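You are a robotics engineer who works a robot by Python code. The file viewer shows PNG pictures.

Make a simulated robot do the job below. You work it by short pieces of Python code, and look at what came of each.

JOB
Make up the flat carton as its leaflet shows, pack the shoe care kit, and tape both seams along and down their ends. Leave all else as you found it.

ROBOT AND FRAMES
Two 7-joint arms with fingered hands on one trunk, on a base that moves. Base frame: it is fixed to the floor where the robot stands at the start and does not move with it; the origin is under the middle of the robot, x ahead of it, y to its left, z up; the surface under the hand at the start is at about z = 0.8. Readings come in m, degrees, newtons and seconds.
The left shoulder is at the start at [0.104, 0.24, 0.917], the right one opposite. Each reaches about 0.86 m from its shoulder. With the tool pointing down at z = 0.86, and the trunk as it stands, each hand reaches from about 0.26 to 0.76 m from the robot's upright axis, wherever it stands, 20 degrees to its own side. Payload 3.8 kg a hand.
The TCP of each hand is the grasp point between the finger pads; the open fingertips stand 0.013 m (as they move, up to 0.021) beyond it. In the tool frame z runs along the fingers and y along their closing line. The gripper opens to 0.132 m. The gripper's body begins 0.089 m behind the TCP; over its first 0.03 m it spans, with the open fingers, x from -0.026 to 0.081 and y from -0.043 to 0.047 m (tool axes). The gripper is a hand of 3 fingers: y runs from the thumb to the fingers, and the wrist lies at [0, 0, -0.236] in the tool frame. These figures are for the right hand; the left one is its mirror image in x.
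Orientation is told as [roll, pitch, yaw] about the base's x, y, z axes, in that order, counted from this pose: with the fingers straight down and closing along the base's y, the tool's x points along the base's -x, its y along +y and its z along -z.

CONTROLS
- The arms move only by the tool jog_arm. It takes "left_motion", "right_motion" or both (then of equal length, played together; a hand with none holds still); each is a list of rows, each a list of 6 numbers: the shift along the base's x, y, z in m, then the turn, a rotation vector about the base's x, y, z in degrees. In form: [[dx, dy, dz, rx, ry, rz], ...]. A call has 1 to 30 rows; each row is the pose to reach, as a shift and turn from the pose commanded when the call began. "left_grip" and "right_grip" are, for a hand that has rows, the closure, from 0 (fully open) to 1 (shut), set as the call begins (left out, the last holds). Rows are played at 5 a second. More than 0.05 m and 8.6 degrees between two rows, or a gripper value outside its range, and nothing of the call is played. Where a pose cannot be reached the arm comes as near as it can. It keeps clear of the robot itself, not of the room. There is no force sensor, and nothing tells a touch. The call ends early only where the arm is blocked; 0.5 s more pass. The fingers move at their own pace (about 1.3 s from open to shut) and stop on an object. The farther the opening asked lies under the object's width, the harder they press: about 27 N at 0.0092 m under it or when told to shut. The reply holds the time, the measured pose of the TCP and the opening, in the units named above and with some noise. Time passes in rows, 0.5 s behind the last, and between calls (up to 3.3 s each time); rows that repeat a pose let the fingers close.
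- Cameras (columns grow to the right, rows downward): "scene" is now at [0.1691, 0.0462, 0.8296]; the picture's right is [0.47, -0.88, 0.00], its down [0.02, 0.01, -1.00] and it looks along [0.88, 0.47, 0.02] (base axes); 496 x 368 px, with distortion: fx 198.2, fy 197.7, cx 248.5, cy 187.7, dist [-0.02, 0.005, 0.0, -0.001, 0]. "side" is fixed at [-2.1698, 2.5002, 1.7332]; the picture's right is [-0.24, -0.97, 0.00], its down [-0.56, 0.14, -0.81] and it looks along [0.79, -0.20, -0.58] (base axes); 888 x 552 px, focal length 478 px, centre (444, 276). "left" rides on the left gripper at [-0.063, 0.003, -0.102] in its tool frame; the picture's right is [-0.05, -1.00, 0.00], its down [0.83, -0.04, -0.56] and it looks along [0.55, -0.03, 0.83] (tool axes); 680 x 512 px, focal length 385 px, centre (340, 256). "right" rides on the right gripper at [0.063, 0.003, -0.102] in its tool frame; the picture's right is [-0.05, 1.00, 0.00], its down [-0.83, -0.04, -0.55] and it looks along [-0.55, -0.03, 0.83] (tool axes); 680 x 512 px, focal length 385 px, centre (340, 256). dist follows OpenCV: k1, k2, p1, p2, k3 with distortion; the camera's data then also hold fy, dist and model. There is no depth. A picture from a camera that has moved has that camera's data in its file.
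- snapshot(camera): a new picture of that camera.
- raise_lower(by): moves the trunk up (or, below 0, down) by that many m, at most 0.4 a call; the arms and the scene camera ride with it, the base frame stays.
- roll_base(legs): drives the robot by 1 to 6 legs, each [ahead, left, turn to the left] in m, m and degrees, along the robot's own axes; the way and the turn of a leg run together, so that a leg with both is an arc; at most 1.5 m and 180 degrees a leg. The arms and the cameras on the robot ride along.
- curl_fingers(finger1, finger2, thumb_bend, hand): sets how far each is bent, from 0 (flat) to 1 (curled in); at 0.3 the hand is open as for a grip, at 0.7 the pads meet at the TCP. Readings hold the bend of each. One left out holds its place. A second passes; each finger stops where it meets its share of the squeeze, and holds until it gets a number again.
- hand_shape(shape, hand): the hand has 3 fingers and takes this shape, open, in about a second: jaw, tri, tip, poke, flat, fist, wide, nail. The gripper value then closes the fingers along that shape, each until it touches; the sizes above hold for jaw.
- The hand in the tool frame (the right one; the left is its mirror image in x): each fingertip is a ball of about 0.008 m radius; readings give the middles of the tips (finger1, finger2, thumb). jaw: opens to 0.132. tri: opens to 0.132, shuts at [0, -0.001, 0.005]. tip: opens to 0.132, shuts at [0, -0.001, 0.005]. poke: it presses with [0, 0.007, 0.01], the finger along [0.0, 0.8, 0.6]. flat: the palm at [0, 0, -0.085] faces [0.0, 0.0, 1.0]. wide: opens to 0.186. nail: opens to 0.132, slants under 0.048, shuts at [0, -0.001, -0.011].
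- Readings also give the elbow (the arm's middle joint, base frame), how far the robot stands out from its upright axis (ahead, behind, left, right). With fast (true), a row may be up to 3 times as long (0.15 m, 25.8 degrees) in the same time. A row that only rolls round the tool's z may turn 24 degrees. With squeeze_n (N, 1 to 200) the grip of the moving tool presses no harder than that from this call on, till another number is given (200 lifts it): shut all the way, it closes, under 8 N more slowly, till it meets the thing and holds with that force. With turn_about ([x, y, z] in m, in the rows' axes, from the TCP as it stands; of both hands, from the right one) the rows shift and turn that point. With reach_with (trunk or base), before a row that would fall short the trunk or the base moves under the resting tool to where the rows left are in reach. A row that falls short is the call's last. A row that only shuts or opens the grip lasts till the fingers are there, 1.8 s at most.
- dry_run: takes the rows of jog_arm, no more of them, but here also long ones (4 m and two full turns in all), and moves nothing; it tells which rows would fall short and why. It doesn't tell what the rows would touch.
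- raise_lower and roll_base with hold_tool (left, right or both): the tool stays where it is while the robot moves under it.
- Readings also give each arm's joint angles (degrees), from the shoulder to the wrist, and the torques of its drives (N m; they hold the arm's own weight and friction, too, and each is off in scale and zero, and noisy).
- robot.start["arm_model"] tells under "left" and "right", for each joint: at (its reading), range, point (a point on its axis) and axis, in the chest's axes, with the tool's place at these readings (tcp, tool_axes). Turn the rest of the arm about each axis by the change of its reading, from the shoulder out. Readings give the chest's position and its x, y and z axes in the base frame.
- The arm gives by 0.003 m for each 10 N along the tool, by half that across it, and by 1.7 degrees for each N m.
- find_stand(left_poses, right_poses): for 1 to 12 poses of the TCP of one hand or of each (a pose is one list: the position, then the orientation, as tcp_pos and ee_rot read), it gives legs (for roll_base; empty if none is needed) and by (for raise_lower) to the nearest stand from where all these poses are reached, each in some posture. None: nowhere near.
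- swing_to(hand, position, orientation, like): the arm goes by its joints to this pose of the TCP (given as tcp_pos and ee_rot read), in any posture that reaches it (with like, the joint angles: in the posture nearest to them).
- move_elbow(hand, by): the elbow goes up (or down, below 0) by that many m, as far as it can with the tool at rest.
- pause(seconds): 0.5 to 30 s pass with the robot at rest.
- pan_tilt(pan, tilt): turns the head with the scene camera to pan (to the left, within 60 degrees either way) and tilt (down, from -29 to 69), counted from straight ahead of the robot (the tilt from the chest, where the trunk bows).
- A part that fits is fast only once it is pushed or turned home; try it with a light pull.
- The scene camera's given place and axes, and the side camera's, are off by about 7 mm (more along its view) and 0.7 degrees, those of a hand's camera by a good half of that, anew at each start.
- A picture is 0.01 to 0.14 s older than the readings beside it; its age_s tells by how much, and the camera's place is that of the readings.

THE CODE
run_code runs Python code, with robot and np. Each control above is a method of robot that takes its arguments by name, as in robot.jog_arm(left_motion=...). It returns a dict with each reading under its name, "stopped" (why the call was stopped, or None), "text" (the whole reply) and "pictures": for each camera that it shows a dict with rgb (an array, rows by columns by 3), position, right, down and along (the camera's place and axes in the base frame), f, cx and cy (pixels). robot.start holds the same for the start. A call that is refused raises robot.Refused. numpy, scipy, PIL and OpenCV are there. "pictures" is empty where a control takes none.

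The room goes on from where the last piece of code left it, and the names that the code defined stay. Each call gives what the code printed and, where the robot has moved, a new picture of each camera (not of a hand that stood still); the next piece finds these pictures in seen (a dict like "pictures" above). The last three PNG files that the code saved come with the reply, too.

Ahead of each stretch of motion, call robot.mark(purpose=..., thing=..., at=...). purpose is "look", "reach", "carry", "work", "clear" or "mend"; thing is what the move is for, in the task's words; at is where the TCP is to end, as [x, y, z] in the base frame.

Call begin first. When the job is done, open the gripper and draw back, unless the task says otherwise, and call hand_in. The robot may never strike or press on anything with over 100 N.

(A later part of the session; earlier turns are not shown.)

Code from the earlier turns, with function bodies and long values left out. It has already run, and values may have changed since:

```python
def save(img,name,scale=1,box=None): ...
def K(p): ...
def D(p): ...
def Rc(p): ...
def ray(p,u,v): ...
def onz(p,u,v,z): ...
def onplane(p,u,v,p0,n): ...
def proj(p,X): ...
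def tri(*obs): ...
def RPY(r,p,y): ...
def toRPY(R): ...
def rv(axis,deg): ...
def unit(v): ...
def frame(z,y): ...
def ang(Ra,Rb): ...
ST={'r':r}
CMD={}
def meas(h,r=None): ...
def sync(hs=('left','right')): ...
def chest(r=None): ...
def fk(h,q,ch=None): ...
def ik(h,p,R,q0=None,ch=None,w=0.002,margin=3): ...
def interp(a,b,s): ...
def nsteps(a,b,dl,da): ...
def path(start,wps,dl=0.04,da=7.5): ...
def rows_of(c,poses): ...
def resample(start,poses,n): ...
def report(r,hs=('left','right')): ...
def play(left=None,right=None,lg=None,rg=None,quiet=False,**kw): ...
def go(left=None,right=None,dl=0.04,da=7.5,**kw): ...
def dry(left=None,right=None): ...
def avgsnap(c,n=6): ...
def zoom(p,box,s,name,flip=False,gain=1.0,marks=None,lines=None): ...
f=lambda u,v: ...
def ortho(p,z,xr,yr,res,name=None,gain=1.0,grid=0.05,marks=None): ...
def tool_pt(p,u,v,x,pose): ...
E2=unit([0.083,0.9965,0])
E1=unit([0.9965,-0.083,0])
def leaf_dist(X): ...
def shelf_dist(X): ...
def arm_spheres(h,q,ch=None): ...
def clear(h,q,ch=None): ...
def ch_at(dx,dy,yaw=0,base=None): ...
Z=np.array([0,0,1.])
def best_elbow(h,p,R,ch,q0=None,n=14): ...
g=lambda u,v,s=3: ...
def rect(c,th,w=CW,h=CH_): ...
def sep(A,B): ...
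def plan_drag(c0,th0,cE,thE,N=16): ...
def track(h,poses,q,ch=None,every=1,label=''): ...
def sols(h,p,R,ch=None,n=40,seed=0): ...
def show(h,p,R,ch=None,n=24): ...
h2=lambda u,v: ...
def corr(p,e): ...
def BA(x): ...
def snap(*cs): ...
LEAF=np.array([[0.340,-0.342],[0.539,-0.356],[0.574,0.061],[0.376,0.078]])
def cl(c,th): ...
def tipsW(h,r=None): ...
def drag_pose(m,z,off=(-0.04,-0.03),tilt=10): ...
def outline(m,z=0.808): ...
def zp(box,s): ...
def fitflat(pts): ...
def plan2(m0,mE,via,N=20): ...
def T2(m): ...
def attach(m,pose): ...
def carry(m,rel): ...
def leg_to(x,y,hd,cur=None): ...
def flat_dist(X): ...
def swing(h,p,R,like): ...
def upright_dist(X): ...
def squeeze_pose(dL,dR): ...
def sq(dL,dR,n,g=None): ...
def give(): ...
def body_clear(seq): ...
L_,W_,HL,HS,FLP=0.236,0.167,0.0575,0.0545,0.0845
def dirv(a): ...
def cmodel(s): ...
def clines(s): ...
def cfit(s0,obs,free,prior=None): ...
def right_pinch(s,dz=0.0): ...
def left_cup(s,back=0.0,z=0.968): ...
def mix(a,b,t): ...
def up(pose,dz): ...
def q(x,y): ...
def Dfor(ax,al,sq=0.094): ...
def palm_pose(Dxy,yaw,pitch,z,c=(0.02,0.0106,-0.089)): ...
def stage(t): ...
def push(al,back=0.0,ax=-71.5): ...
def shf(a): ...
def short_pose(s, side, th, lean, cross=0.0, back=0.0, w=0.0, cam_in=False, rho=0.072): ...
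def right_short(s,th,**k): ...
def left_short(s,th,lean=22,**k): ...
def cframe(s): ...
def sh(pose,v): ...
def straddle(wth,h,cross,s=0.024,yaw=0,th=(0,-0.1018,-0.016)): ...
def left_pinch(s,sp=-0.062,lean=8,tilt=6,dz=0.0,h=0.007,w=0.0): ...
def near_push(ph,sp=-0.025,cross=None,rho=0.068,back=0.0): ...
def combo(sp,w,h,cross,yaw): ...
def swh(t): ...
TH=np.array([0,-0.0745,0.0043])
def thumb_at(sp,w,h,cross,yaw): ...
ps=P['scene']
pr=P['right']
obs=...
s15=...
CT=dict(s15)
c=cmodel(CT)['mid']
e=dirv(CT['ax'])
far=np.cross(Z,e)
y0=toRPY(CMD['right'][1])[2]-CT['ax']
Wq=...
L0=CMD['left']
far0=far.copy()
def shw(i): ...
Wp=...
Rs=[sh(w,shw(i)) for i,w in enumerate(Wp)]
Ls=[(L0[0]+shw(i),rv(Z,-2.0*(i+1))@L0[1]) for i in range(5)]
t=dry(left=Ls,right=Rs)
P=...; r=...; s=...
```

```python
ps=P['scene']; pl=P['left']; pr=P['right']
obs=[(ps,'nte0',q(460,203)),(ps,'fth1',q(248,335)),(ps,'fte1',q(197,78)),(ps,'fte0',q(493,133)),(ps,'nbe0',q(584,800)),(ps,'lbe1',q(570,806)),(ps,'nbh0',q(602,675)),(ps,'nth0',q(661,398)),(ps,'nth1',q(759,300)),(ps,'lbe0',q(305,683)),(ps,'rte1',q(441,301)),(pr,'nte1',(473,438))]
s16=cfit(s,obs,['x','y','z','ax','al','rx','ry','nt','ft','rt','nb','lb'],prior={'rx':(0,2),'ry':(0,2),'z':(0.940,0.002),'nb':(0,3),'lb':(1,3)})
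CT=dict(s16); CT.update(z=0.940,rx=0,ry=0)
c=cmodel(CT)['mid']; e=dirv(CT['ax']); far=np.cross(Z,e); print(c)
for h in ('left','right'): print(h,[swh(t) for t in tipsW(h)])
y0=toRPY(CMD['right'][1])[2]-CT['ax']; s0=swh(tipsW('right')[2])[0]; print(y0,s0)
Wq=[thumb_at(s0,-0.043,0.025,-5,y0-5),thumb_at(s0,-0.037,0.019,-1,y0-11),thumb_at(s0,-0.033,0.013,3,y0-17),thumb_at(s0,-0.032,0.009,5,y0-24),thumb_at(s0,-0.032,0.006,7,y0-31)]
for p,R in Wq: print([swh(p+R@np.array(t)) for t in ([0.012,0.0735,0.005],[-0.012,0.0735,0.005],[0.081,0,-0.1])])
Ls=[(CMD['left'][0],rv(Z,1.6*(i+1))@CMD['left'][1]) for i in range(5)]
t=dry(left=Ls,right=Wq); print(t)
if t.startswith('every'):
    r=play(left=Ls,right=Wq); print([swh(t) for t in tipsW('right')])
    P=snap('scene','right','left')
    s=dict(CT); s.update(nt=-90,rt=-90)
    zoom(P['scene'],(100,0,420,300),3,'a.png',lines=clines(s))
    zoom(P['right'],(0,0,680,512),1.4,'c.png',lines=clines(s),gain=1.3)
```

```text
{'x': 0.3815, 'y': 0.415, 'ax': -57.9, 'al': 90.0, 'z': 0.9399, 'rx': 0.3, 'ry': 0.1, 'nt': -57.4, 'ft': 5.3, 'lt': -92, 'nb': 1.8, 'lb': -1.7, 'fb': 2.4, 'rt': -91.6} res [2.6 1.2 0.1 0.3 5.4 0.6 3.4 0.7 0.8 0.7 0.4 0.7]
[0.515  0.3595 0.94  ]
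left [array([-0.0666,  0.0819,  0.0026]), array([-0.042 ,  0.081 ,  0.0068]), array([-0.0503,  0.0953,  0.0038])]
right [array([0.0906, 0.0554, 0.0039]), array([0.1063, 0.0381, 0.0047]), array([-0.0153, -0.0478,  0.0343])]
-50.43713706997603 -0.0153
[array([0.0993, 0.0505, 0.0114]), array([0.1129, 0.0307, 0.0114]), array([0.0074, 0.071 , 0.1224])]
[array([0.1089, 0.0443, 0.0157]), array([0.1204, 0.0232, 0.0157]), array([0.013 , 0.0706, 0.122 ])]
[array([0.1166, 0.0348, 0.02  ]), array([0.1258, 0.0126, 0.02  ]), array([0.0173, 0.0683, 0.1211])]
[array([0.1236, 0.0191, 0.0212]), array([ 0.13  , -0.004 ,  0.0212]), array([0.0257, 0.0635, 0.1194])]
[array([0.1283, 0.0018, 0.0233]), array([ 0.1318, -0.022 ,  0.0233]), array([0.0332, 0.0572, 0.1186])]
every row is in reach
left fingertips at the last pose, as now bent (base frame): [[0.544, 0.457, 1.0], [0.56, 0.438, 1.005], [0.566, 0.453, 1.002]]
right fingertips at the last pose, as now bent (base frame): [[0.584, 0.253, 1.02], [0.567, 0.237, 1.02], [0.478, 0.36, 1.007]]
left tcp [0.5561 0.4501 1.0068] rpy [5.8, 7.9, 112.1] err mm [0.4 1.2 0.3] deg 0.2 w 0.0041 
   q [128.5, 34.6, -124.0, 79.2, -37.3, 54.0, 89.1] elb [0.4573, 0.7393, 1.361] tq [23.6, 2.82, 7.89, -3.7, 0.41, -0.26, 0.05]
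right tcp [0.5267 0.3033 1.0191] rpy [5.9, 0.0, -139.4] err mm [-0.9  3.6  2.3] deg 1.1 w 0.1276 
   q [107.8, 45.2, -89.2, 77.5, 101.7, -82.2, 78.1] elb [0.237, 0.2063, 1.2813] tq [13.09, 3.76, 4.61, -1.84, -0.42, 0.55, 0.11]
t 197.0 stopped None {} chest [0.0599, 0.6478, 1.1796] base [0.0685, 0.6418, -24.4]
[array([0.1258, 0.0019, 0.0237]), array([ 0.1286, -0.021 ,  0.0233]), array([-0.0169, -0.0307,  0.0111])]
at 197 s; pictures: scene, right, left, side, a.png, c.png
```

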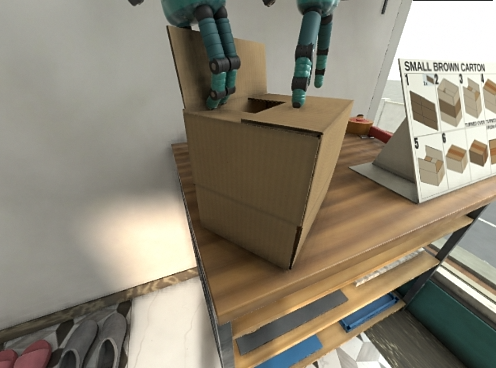

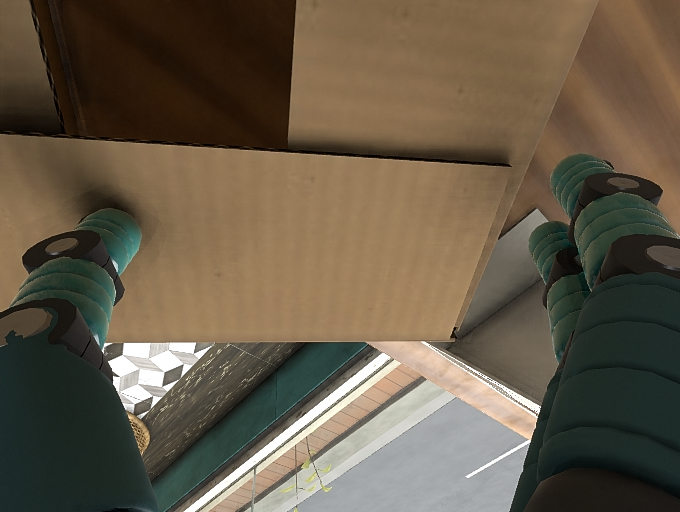

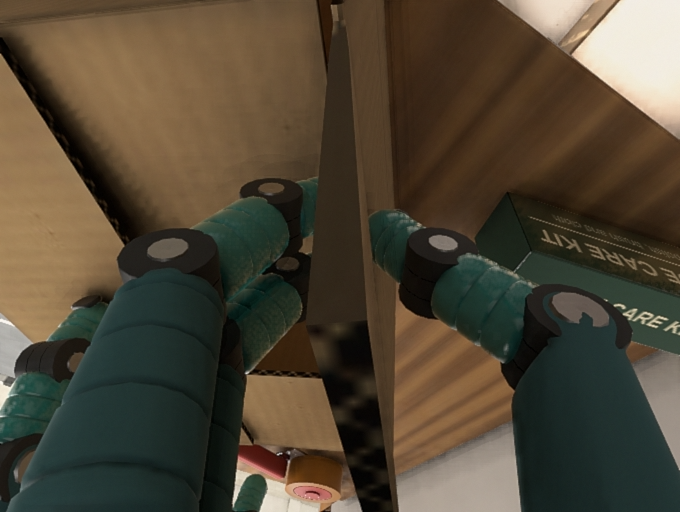

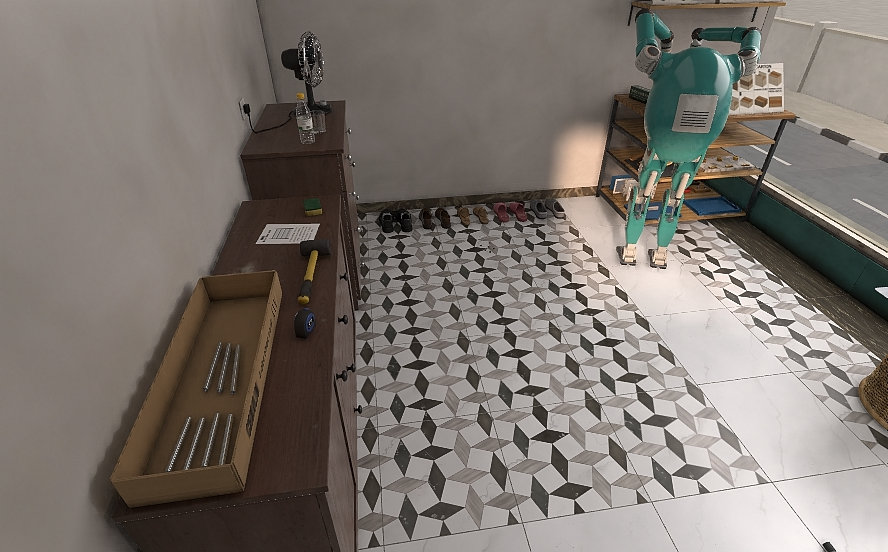

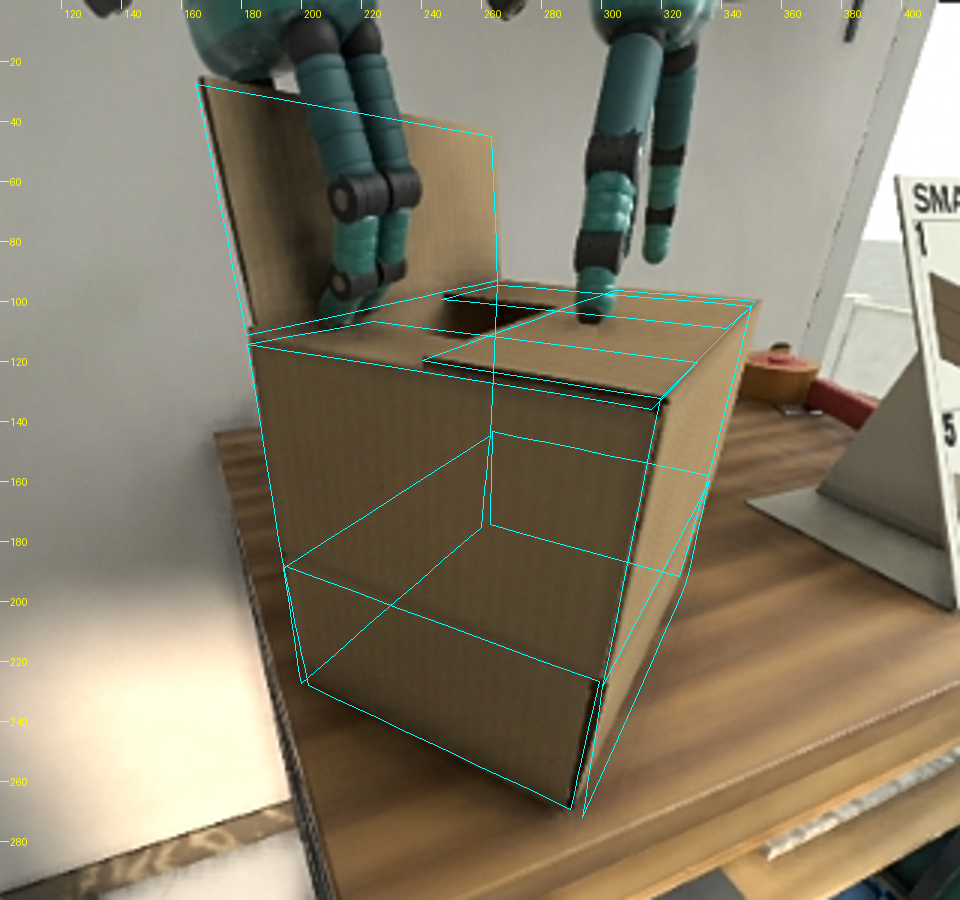

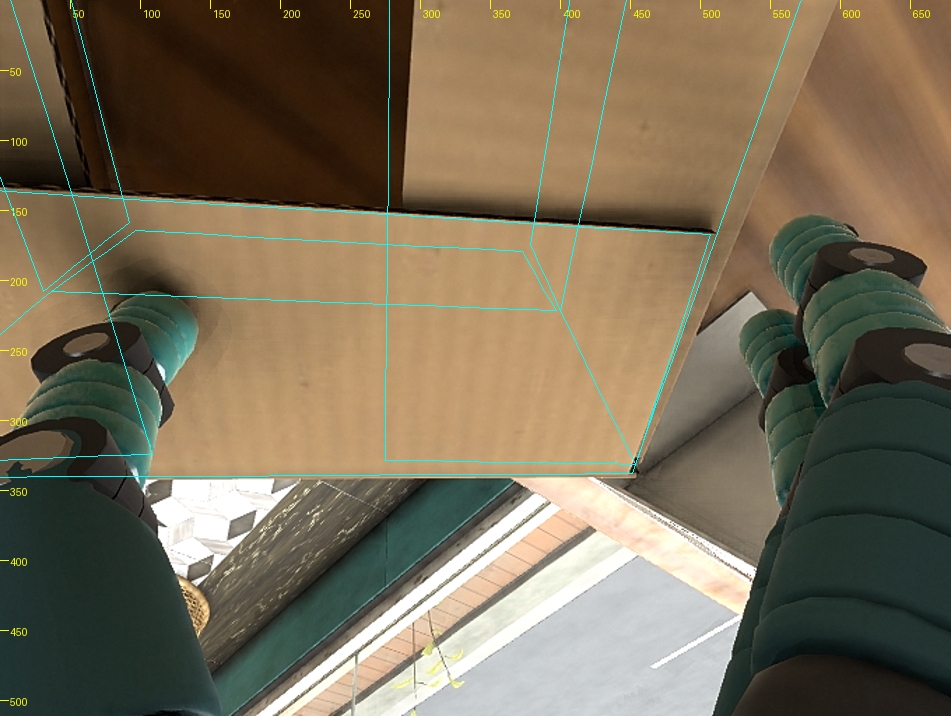

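```python
v=np.array([0.02,0.003,0])
Ls=[sh(CMD['left'],v*t) for t in (0.35,0.7,1,1)]; Rs=[sh(CMD['right'],v*t-Z*dz) for t,dz in ((0.35,0),(0.7,0),(1,0.002),(1,0.006))]
r=play(left=Ls,right=Rs,quiet=True)
CT['x']+=v[0]; CT['y']+=v[1]; c=cmodel(CT)['mid']
THL=np.array([0,-0.0268,0.0045])
def far_push(ph,sp=-0.075,rho=0.068,back=0.0,tilt=6,lean=8):
    t=np.radians(ph); H=c+e*sp+far*W_/2+Z*HL; fd=-far*np.sin(t)+Z*np.cos(t); n=far*np.cos(t)+Z*np.sin(t)
    R=frame(unit(-Z+e*np.tan(np.radians(lean))-far*np.tan(np.radians(tilt))),-far)
    return H+fd*rho+n*(0.0098+back)-R@THL,R
f0=far_push(-3,back=0.010)
Ls=[CMD['left'],sh(CMD['left'],Z*0.002)]; Ls+=path(Ls[-1],[f0],0.022,5)
robot.mark(purpose='reach',thing='far long flap',at=[float(x) for x in f0[0]])
r=play(left=Ls,lg=0.72); report(r,['right']); print(r['left_fingertips'],[swh(t) for t in tipsW('left')])
P=snap('scene','right','left')
s=dict(CT); s.update(nt=-90,rt=-90,lt=-90)
zoom(P['scene'],(100,0,420,300),3,'a.png',lines=clines(s))
zoom(P['left'],(0,0,680,512),1.4,'b.png',lines=clines(s),gain=1.3)
```

```text
left tcp [0.5628 0.4695 1.07  ] rpy [5.8, 8.0, 122.2] err mm [-0.  -0.2 -1.6] deg 0.2 w 0.0369 
   q [137.6, 39.0, -127.1, 81.8, -33.3, 57.6, 96.8] elb [0.4419, 0.7657, 1.4022] tq [20.1, 2.41, 5.83, -5.73, -0.01, -0.14, 0.02]
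t 200.7 stopped None {} chest [0.0625, 0.6472, 1.1765] base [0.0685, 0.6419, -24.4]
right tcp [0.5457 0.3063 1.0151] rpy [5.1, -0.1, -139.7] err mm [-1.9  3.6  4.3] deg 1.9 w 0.1282 
   q [108.0, 41.6, -88.5, 70.6, 102.1, -83.5, 75.4] elb [0.2533, 0.2224, 1.2688] tq [11.94, 3.13, 2.89, -1.35, -0.67, 0.46, 0.06]
t 200.7 stopped None {} chest [0.0625, 0.6472, 1.1765] base [0.0685, 0.6419, -24.4]
[[-0.0127, 0.0272, 0.0054], [0.012, 0.0265, 0.0052], [-0.0002, -0.0264, 0.0036]] [array([-0.088 ,  0.0529,  0.0681]), array([-0.0636,  0.0536,  0.0717]), array([-0.0752,  0.1064,  0.0663])]
at 201 s; pictures: scene, right, left, side, a.png, b.png
```

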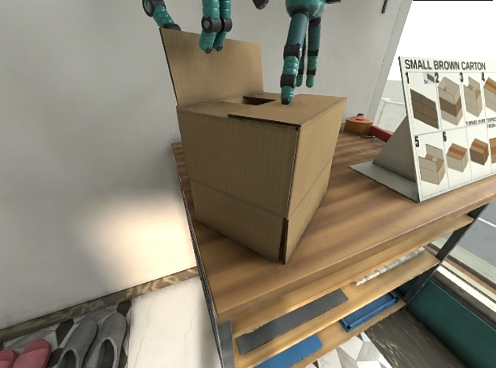

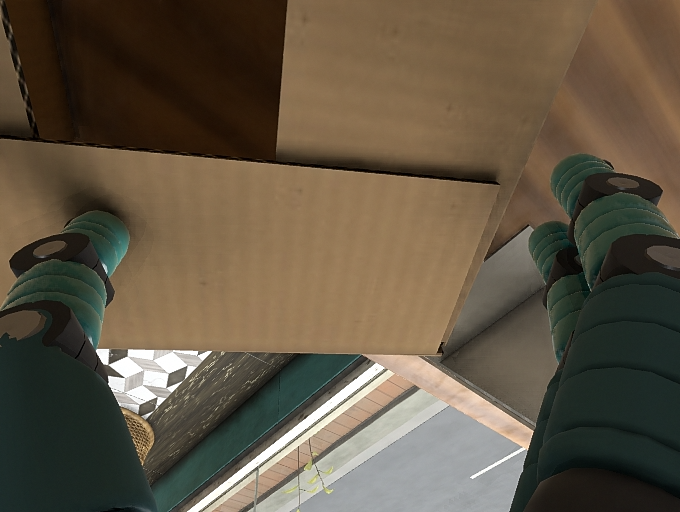

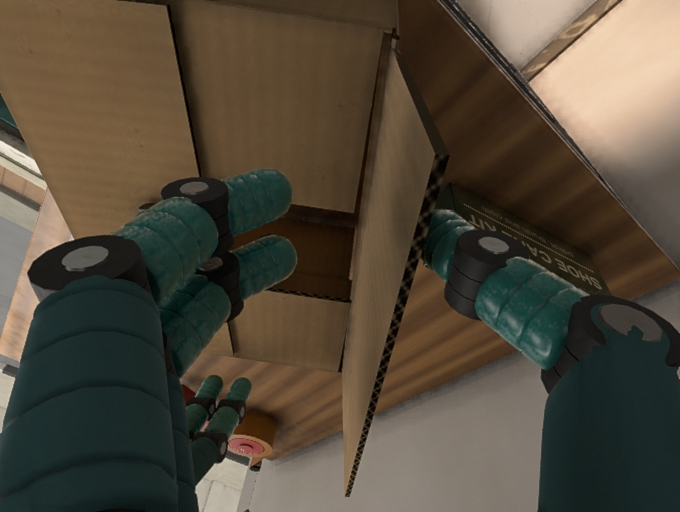

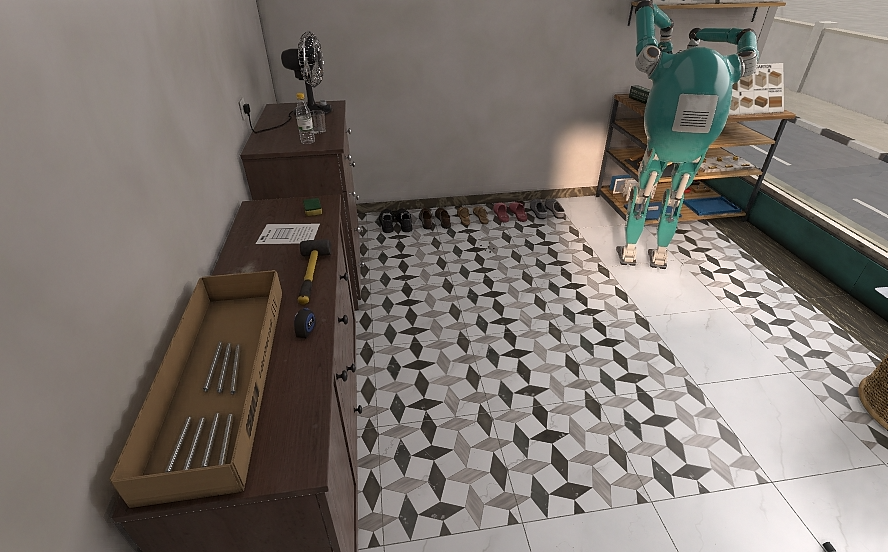

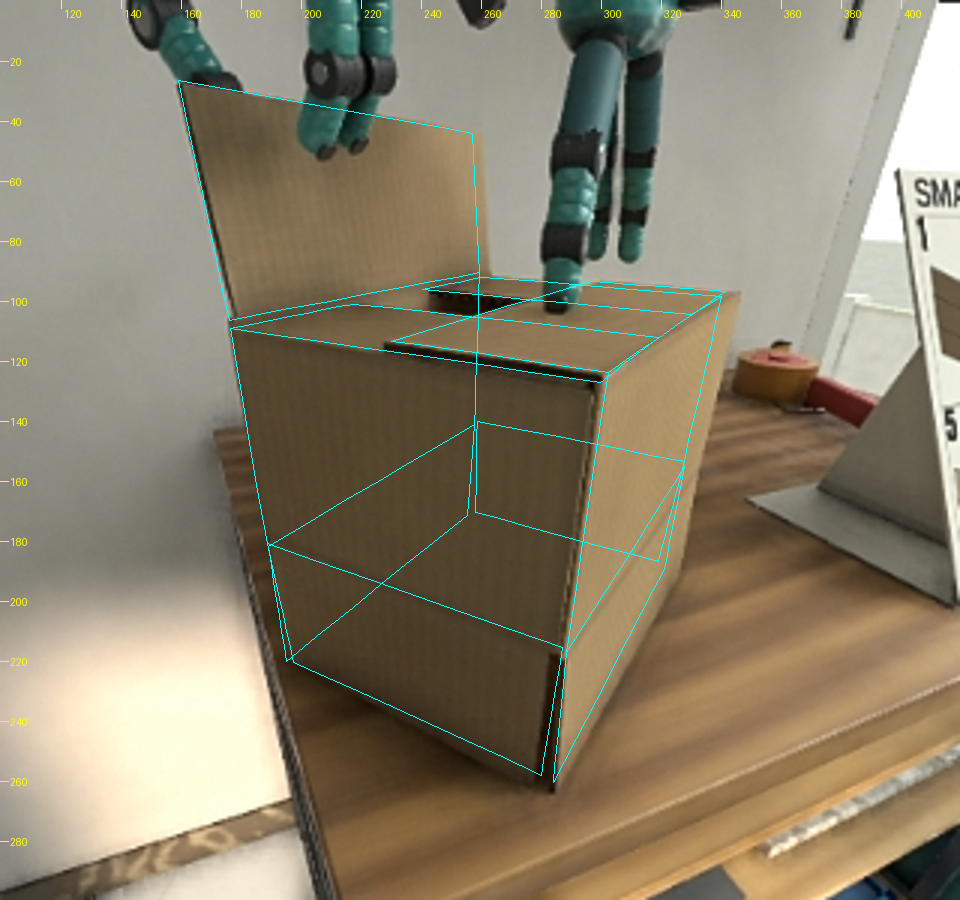

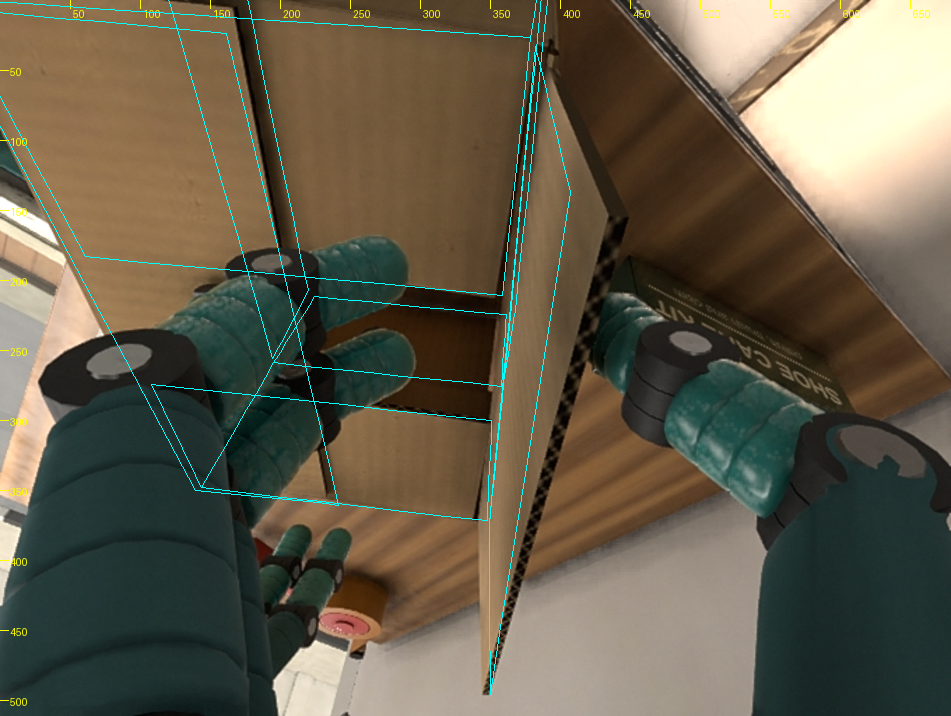

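```python
phs=[-3,6,16,27,38,49,60,70,79,86,92]
Ls=[far_push(p,rho=np.interp(p,[0,90],[0.068,0.062])) for p in phs]
t=dry(left=Ls); print(t)
if t.startswith('every'):
    robot.mark(purpose='work',thing='fold the far long flap over',at=[float(x) for x in Ls[-1][0]])
    r=play(left=Ls); report(r,['right']); print([swh(t) for t in tipsW('left')])
    P=snap('scene','right','left')
    s=dict(CT); s.update(nt=-90,rt=-90,lt=-90,ft=-90)
    zoom(P['scene'],(100,0,420,300),3,'a.png',lines=clines(s))
    zoom(P['left'],(0,0,680,512),1.4,'b.png',lines=clines(s),gain=1.3)
    zoom(P['right'],(0,0,680,512),1.4,'c.png',lines=clines(s),gain=1.1)
```

```text
every row is in reach
left fingertips at the last pose, as now bent (base frame): [[0.461, 0.42, 1.008], [0.474, 0.4, 1.012], [0.513, 0.438, 1.005]]
left tcp [0.4907 0.4234 1.0142] rpy [5.3, 8.2, 122.0] err mm [ 0.4 -0.8  1.9] deg 0.7 w 0.0336 
   q [138.5, 29.6, -127.0, 89.3, -34.4, 46.0, 107.9] elb [0.4237, 0.7139, 1.3949] tq [16.23, 2.55, 4.92, -2.49, 0.24, -0.11, 0.08]
t 203.4 stopped None {} chest [0.0624, 0.6471, 1.1765] base [0.0685, 0.6418, -24.4]
right tcp [0.5463 0.3041 1.0167] rpy [5.1, -0.2, -139.5] err mm [-1.3  1.4  5.9] deg 1.9 w 0.1289 
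   q [108.0, 41.6, -88.5, 70.6, 102.0, -83.6, 75.1] elb [0.2533, 0.2224, 1.2688] tq [12.19, 1.56, 3.17, -0.83, -0.35, 0.78, 0.21]
t 203.4 stopped None {} chest [0.0624, 0.6471, 1.1765] base [0.0685, 0.6418, -24.4]
[array([-0.0874, -0.0326,  0.0121]), array([-0.063 , -0.032 ,  0.0157]), array([-0.0753,  0.0164,  0.0122])]
at 203 s; pictures: scene, left, side, a.png, b.png, c.png
```

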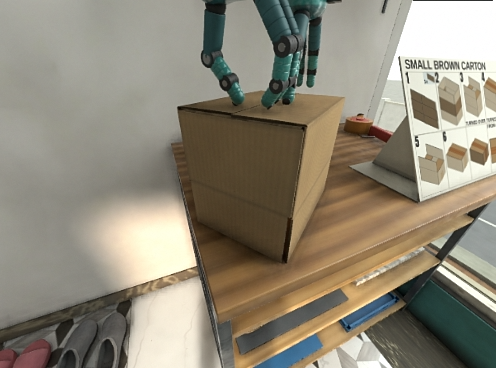

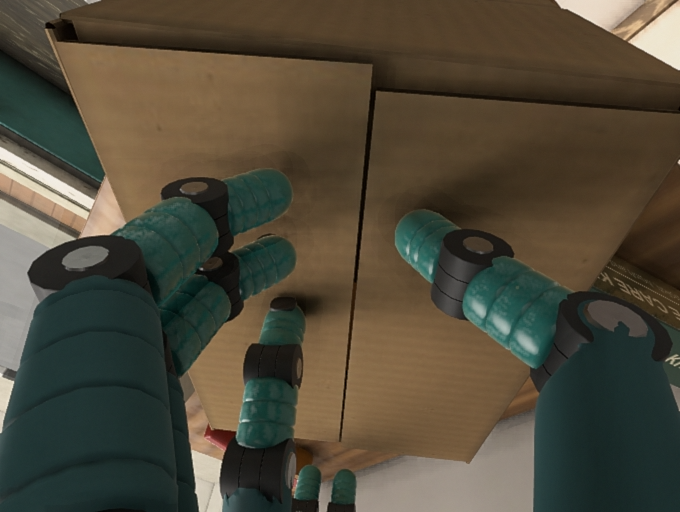

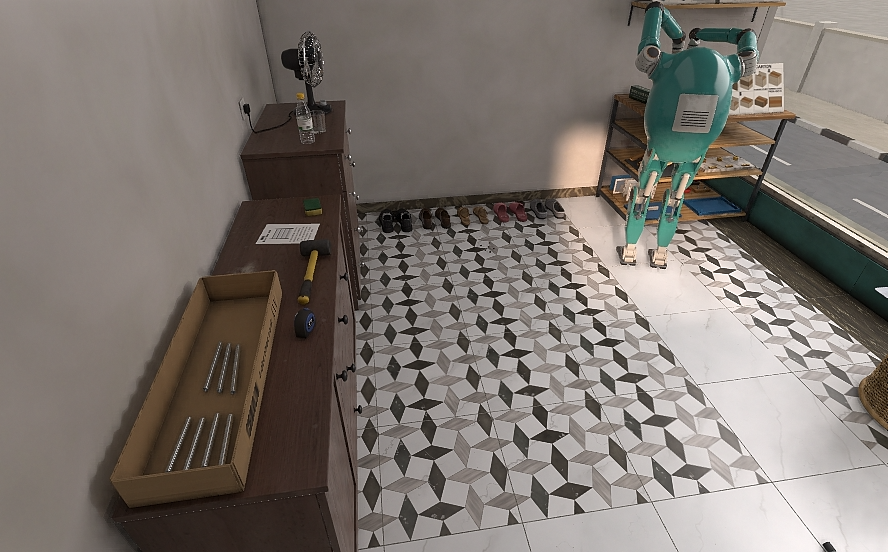

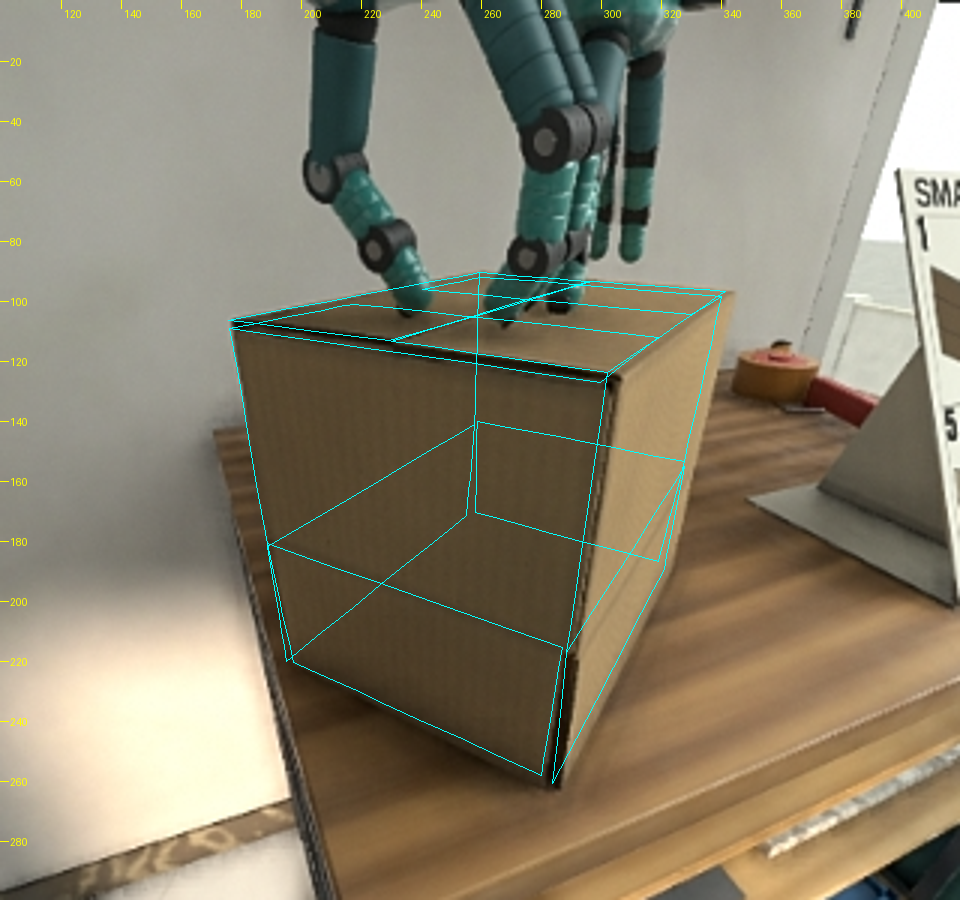

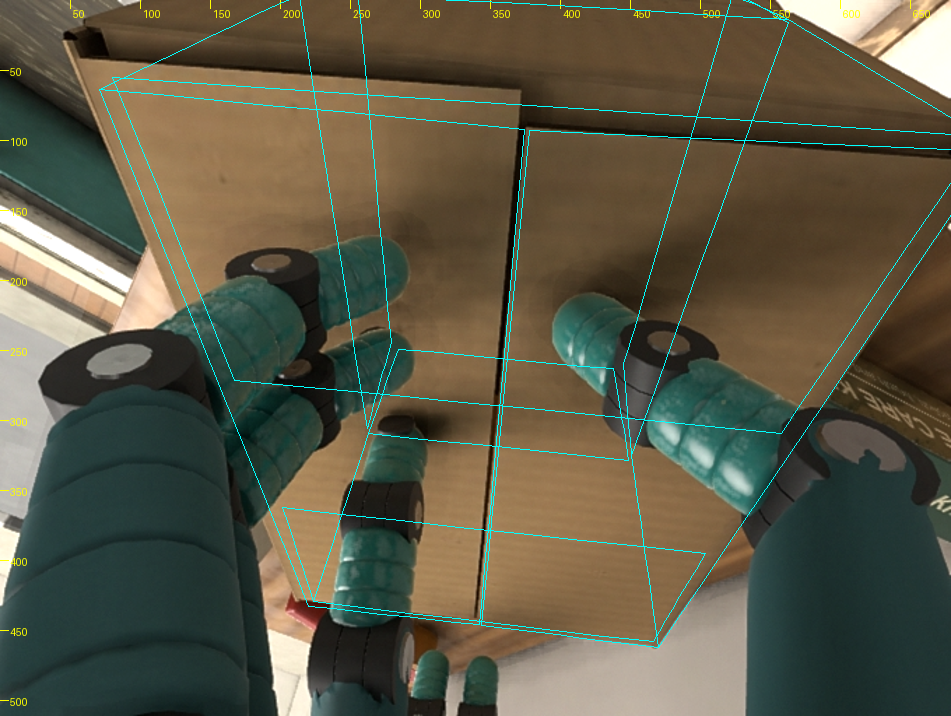

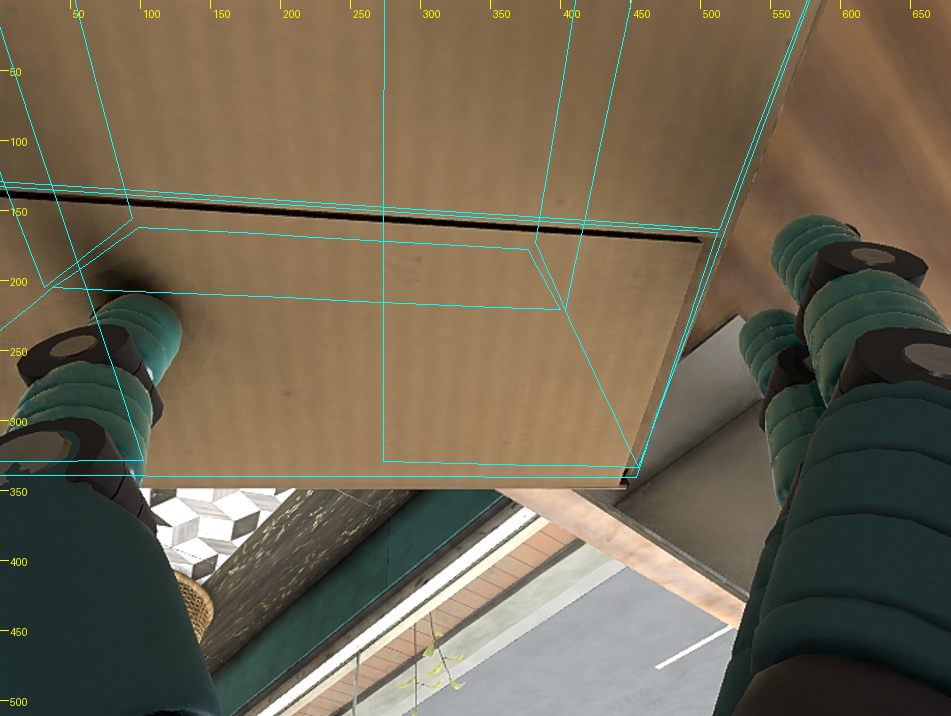

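```python
print(LEAF)
GA=np.array([0.903,-0.43,0]); GB=np.array([-0.43,-0.903,0]); ROL=np.array([0.858,-0.367,0.825])
GP=ROL-0.182*GA-0.036*GB; print(GP)
def pick_pose(pitch,dz=0,z=0.826):
    zt=-Z*np.cos(np.radians(pitch))+GA*np.sin(np.radians(pitch)); p=GP.copy(); p[2]=z+dz; return p,frame(zt,-GB)
for y,hd in ((0.11,0),(0.0,0),(0.11,15),(0.0,15),(0.11,28),(0.0,28),(-0.08,20)):
    x=0.09+0.083*(y-0.11); ch=ch_at(x,y,hd)
    for pitch in (0,12):
        p,R=pick_pose(pitch); S=[q for q in sols('right',p,R,ch,n=14) if q[5]<0]
        if S:
            b=max(S,key=lambda q:clear('right',q,ch)['leaf']); print(y,hd,pitch,np.round(b),np.round(fk('right',b,ch)[2][3],2),clear('right',b,ch))
        else: print(y,hd,pitch,'none')
```

```text
[[ 0.34  -0.342]
 [ 0.539 -0.356]
 [ 0.574  0.061]
 [ 0.376  0.078]]
[ 0.7091 -0.2562  0.825 ]
0.11 0 0 [ 84.  42. -92.  29. 109. -73. -62.] [ 0.42 -0.24  1.14] {'leaf': 0.002, 'shelf': 0.221, 'table': 0.079}
0.11 0 12 [  89.   54. -104.   59.  101.  -54.  -41.] [ 0.4  -0.29  1.18] {'leaf': 0.012, 'shelf': 0.227, 'table': 0.077}
0.0 0 0 [ 87.  34. -92.  34. 105. -73. -49.] [ 0.43 -0.31  1.14] {'leaf': 0.006, 'shelf': 0.22, 'table': 0.079}
0.0 0 12 [  93.   43. -106.   59.   98.  -56.  -29.] [ 0.42 -0.34  1.19] {'leaf': 0.018, 'shelf': 0.222, 'table': 0.077}
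0.11 15 0 [  81.   73. -102.   62.  113.  -61.  -49.] [ 0.44 -0.3   1.2 ] {'leaf': 0.04, 'shelf': 0.199, 'table': 0.079}
0.11 15 12 [  88.   78. -113.   79.   98.  -47.  -31.] [ 0.43 -0.31  1.23] {'leaf': 0.038, 'shelf': 0.205, 'table': 0.077}
0.0 15 0 [  87.   64. -104.   66.  110.  -61.  -35.] [ 0.46 -0.36  1.2 ] {'leaf': 0.049, 'shelf': 0.192, 'table': 0.079}
0.0 15 12 [  94.   67. -115.   81.   95.  -49.  -16.] [ 0.46 -0.37  1.23] {'leaf': 0.048, 'shelf': 0.193, 'table': 0.077}
0.11 28 0 [  77.   93. -108.   76.  116.  -53.  -48.] [ 0.47 -0.3   1.23] {'leaf': 0.065, 'shelf': 0.178, 'table': 0.079}
0.11 28 12 [-63. 144.   4.  83. 156. -21. -61.] [ 0.48 -0.21  1.29] {'leaf': 0.07, 'shelf': 0.159, 'table': 0.077}
0.0 28 0 [  86.   85. -110.   81.  110.  -54.  -31.] [ 0.49 -0.37  1.23] {'leaf': 0.075, 'shelf': 0.168, 'table': 0.079}
0.0 28 12 [  90.   88. -116.   94.   88.  -47.   -9.] [ 0.48 -0.38  1.24] {'leaf': 0.061, 'shelf': 0.175, 'table': 0.077}
-0.08 20 0 [  90.   63. -107.   70.  110.  -59.  -25.] [ 0.49 -0.4   1.21] {'leaf': 0.064, 'shelf': 0.179, 'table': 0.079}
-0.08 20 12 [  97.   65. -117.   84.   94.  -50.   -6.] [ 0.49 -0.4   1.23] {'leaf': 0.06, 'shelf': 0.175, 'table': 0.077}
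at 203 s; pictures: none, as the robot has not moved
```

```python
GT=np.array([-0.182,-0.036,0.0])   # roller centre in the right tool frame
def gun_pose(cc,ax,sr,hr,phi,w=0.0,top=None,GT_=None,Rg=None):
    # roller centre at (sr,w,hr) from the top's middle; handle leans phi toward the travel (-e)
    ee=dirv(ax); ff=np.cross(Z,ee); f_=np.radians(phi); x=Z*np.cos(f_)-ee*np.sin(f_); R=np.column_stack([x,np.cross(ff,x),ff])
    if Rg is not None: R=R@Rg.T
    X=np.r_[cc[:2],top]+ee*sr+ff*w+Z*hr
    return X-R@(GT if GT_ is None else GT_),R
def lhold(cc,ax,top,sp,w,tilt,lean):
    ee=dirv(ax); ff=np.cross(Z,ee); R=frame(unit(-Z+ee*np.tan(np.radians(lean))-ff*np.tan(np.radians(tilt))),-ff)
    return np.r_[cc[:2],top+0.013]+ee*sp+ff*w,R
cc=c.copy(); AX=-58.5
def evalbase(x,y,hd,top=0.999,ph0=-5,verbose=False,dz=0):
    ch=ch_at(x,y,hd); ch=(ch[0]+Z*dz,ch[1]); sh_r=ch[0]+ch[1]@np.array([0.0374,-0.24,0.009]); sh_l=ch[0]+ch[1]@np.array([0.0374,0.24,0.009]); B=np.array([x,y])
    key=[(0.131,-0.062,ph0),(0.131,0.0,ph0),(0.0,0.0115,-5),(-0.118,0.0115,10),(-0.131,-0.06,45)]
    far_=0;near_=9;gun_=9
    for k in key:
        p,R=gun_pose(cc,AX,*k,top=top); wr=p-0.236*R[:,2]
        far_=max(far_,np.linalg.norm(wr-sh_r)); near_=min(near_,np.linalg.norm(wr[:2]-B),np.linalg.norm((p-0.1*R[:,2]+0.08*R[:,0])[:2]-B)+0.02); gun_=min(gun_,np.linalg.norm((p+0.115*R[:,0])[:2]-B))
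    fl=0
    for a in ((-0.06,0,5,12),(-0.02,0.075,35,20)):
        p,R=lhold(cc,AX,top,*a); fl=max(fl,np.linalg.norm(p-0.236*R[:,2]-sh_l))
    d=B-np.array([0.375,0.528]); dd=np.hypot(min(d@E1[:2],0),max(d@E2[:2],0))
    return far_,near_,gun_,fl,dd
best=[]
for x in np.arange(0.0,0.3,0.02):
    for y in np.arange(0.5,0.95,0.02):
        for hd in range(-60,0,5):
            v=evalbase(x,y,hd); m=min(0.60-v[0],v[1]-0.27,v[2]-0.26,0.60-v[3],v[4]-0.27)
            best.append((m,x,y,hd,np.round(v,3)))
best.sort(key=lambda t:-t[0])
for b in best[:10]: print(np.round(b[:4],3),b[4])
print(evalbase(0.0685,0.642,-24.4))
for x,y,hd in ((0.04,0.05,22),(0.04,0.0,22),(0.05,0.1,25)):
    ch=ch_at(x,y,hd)
    for pitch in (0,8):
        p,R=pick_pose(pitch); S=[q for q in sols('right',p,R,ch,n=14) if q[5]<0 and q[0]>0]
        b=max(S,key=lambda q:clear('right',q,ch)['leaf']); print(x,y,hd,pitch,np.round(b),np.round(fk('right',b,ch)[2][3],2),clear('right',b,ch))
```

```text
[  0.012   0.06    0.68  -25.   ] [0.582 0.285 0.314 0.588 0.35 ]
[  0.01   0.08   0.7  -25.  ] [0.58  0.28  0.298 0.584 0.341]
[  0.007   0.04    0.66  -25.   ] [0.585 0.28  0.331 0.593 0.36 ]
[  0.006   0.1     0.72  -25.   ] [0.579 0.276 0.284 0.581 0.335]
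[  0.005   0.1     0.74  -25.   ] [0.594 0.289 0.291 0.595 0.347]
[  0.005   0.12    0.76  -25.   ] [0.595 0.289 0.281 0.594 0.345]
[  0.004   0.12    0.74  -25.   ] [0.58  0.274 0.273 0.58  0.332]
[  0.004   0.14    0.76  -25.   ] [0.582 0.276 0.264 0.58  0.33 ]
[  0.003   0.08    0.72  -25.   ] [0.593 0.291 0.303 0.597 0.352]
[  0.002   0.14    0.78  -25.   ] [0.598 0.292 0.274 0.595 0.345]
(np.float64(0.5494319468968196), np.float64(0.2483384732692824), np.float64(0.30178123506210197), np.float64(0.5619221002416563), np.float64(0.3270141434250206))
0.04 0.05 22 0 [  79.   72. -100.   57.  114.  -63.  -47.] [ 0.44 -0.31  1.19] {'leaf': 0.035, 'shelf': 0.203, 'table': 0.079}
0.04 0.05 22 8 [  85.   76. -108.   69.  106.  -52.  -36.] [ 0.43 -0.32  1.21] {'leaf': 0.038, 'shelf': 0.204, 'table': 0.078}
0.04 0.0 22 0 [  83.   69. -101.   60.  112.  -62.  -40.] [ 0.45 -0.34  1.19] {'leaf': 0.041, 'shelf': 0.199, 'table': 0.079}
0.04 0.0 22 8 [  88.   72. -109.   71.  104.  -53.  -28.] [ 0.45 -0.35  1.21] {'leaf': 0.044, 'shelf': 0.199, 'table': 0.078}
0.05 0.1 25 0 [  76.   81. -101.   60.  117.  -60.  -52.] [ 0.44 -0.29  1.2 ] {'leaf': 0.041, 'shelf': 0.199, 'table': 0.079}
0.05 0.1 25 8 [  81.   86. -108.   72.  108.  -50.  -41.] [ 0.43 -0.3   1.22] {'leaf': 0.041, 'shelf': 0.201, 'table': 0.078}
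at 203 s; pictures: none, as the robot has not moved
```

```python
GS=(0.05,0.02,22.0)
def rebase(pose,frm,to):
    Rz=rv(Z,to[2]-frm[2]); return Rz@(pose[0]-np.array([frm[0],frm[1],0]))+np.array([to[0],to[1],0]),Rz@pose[1]
cur=ST['r']['robot x, y, heading']
appr=(np.array([0.50,-0.215,1.135]),pick_pose(25)[1])
ap_now=rebase(appr,GS,cur); print(ap_now[0])
Rs=path(CMD['right'],[sh(CMD['right'],Z*0.03-far*0.006),sh(CMD['right'],Z*0.075-far*0.02)],0.025); Rs+=path(Rs[-1],[ap_now],0.04,7.5)
Ls=path(CMD['left'],[sh(CMD['left'],Z*0.10)],0.022); Ls+=[Ls[-1]]*(len(Rs)-len(Ls))
t=dry(left=Ls,right=Rs); print(t,len(Rs))
if t.startswith('every'):
    robot.mark(purpose='clear',thing='carton flaps',at=[float(x) for x in ap_now[0]])
    r=play(left=Ls,right=Rs,rg=0.62)
    P=snap('scene','right','left')
    s=dict(CT); s.update(nt=-68,rt=-88,lt=-88,ft=-68)
    zoom(P['scene'],(100,0,420,300),3,'a.png',lines=clines(s))
    zoom(P['left'],(0,0,680,512),1.4,'b.png',lines=clines(s),gain=1.3)
```

```text
[0.2086 0.1539 1.135 ]
every row is in reach
left fingertips at the last pose, as now bent (base frame): [[0.461, 0.42, 1.108], [0.474, 0.4, 1.112], [0.509, 0.435, 1.107]]
right fingertips at the last pose, as now bent (base frame): [[0.277, 0.186, 1.125], [0.282, 0.165, 1.134], [0.136, 0.132, 1.132]] 14
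left tcp [0.4891 0.4235 1.1126] rpy [5.8, 8.1, 122.2] err mm [-1.2 -0.7  0.3] deg 0.2 w 0.0381 
   q [143.8, 33.7, -122.9, 83.4, -30.4, 59.6, 105.3] elb [0.4008, 0.7361, 1.4306] tq [18.75, 3.03, 4.96, -5.76, -0.05, -0.28, 0.12]
right tcp [0.2091 0.1573 1.1349] rpy [0.2, -25.1, -72.2] err mm [ 0.5  3.4 -0.1] deg 0.3 w 0.0708 
   q [117.9, 107.8, -81.4, 137.3, 96.6, -99.8, 9.4] elb [-0.0918, 0.1255, 1.3058] tq [5.5, -2.17, 4.88, -3.37, -0.31, -0.09, 0.03]
t 206.7 stopped None {} chest [0.0615, 0.6476, 1.1788] base [0.0684, 0.6418, -24.4]
at 207 s; pictures: scene, right, left, side, a.png, b.png
```

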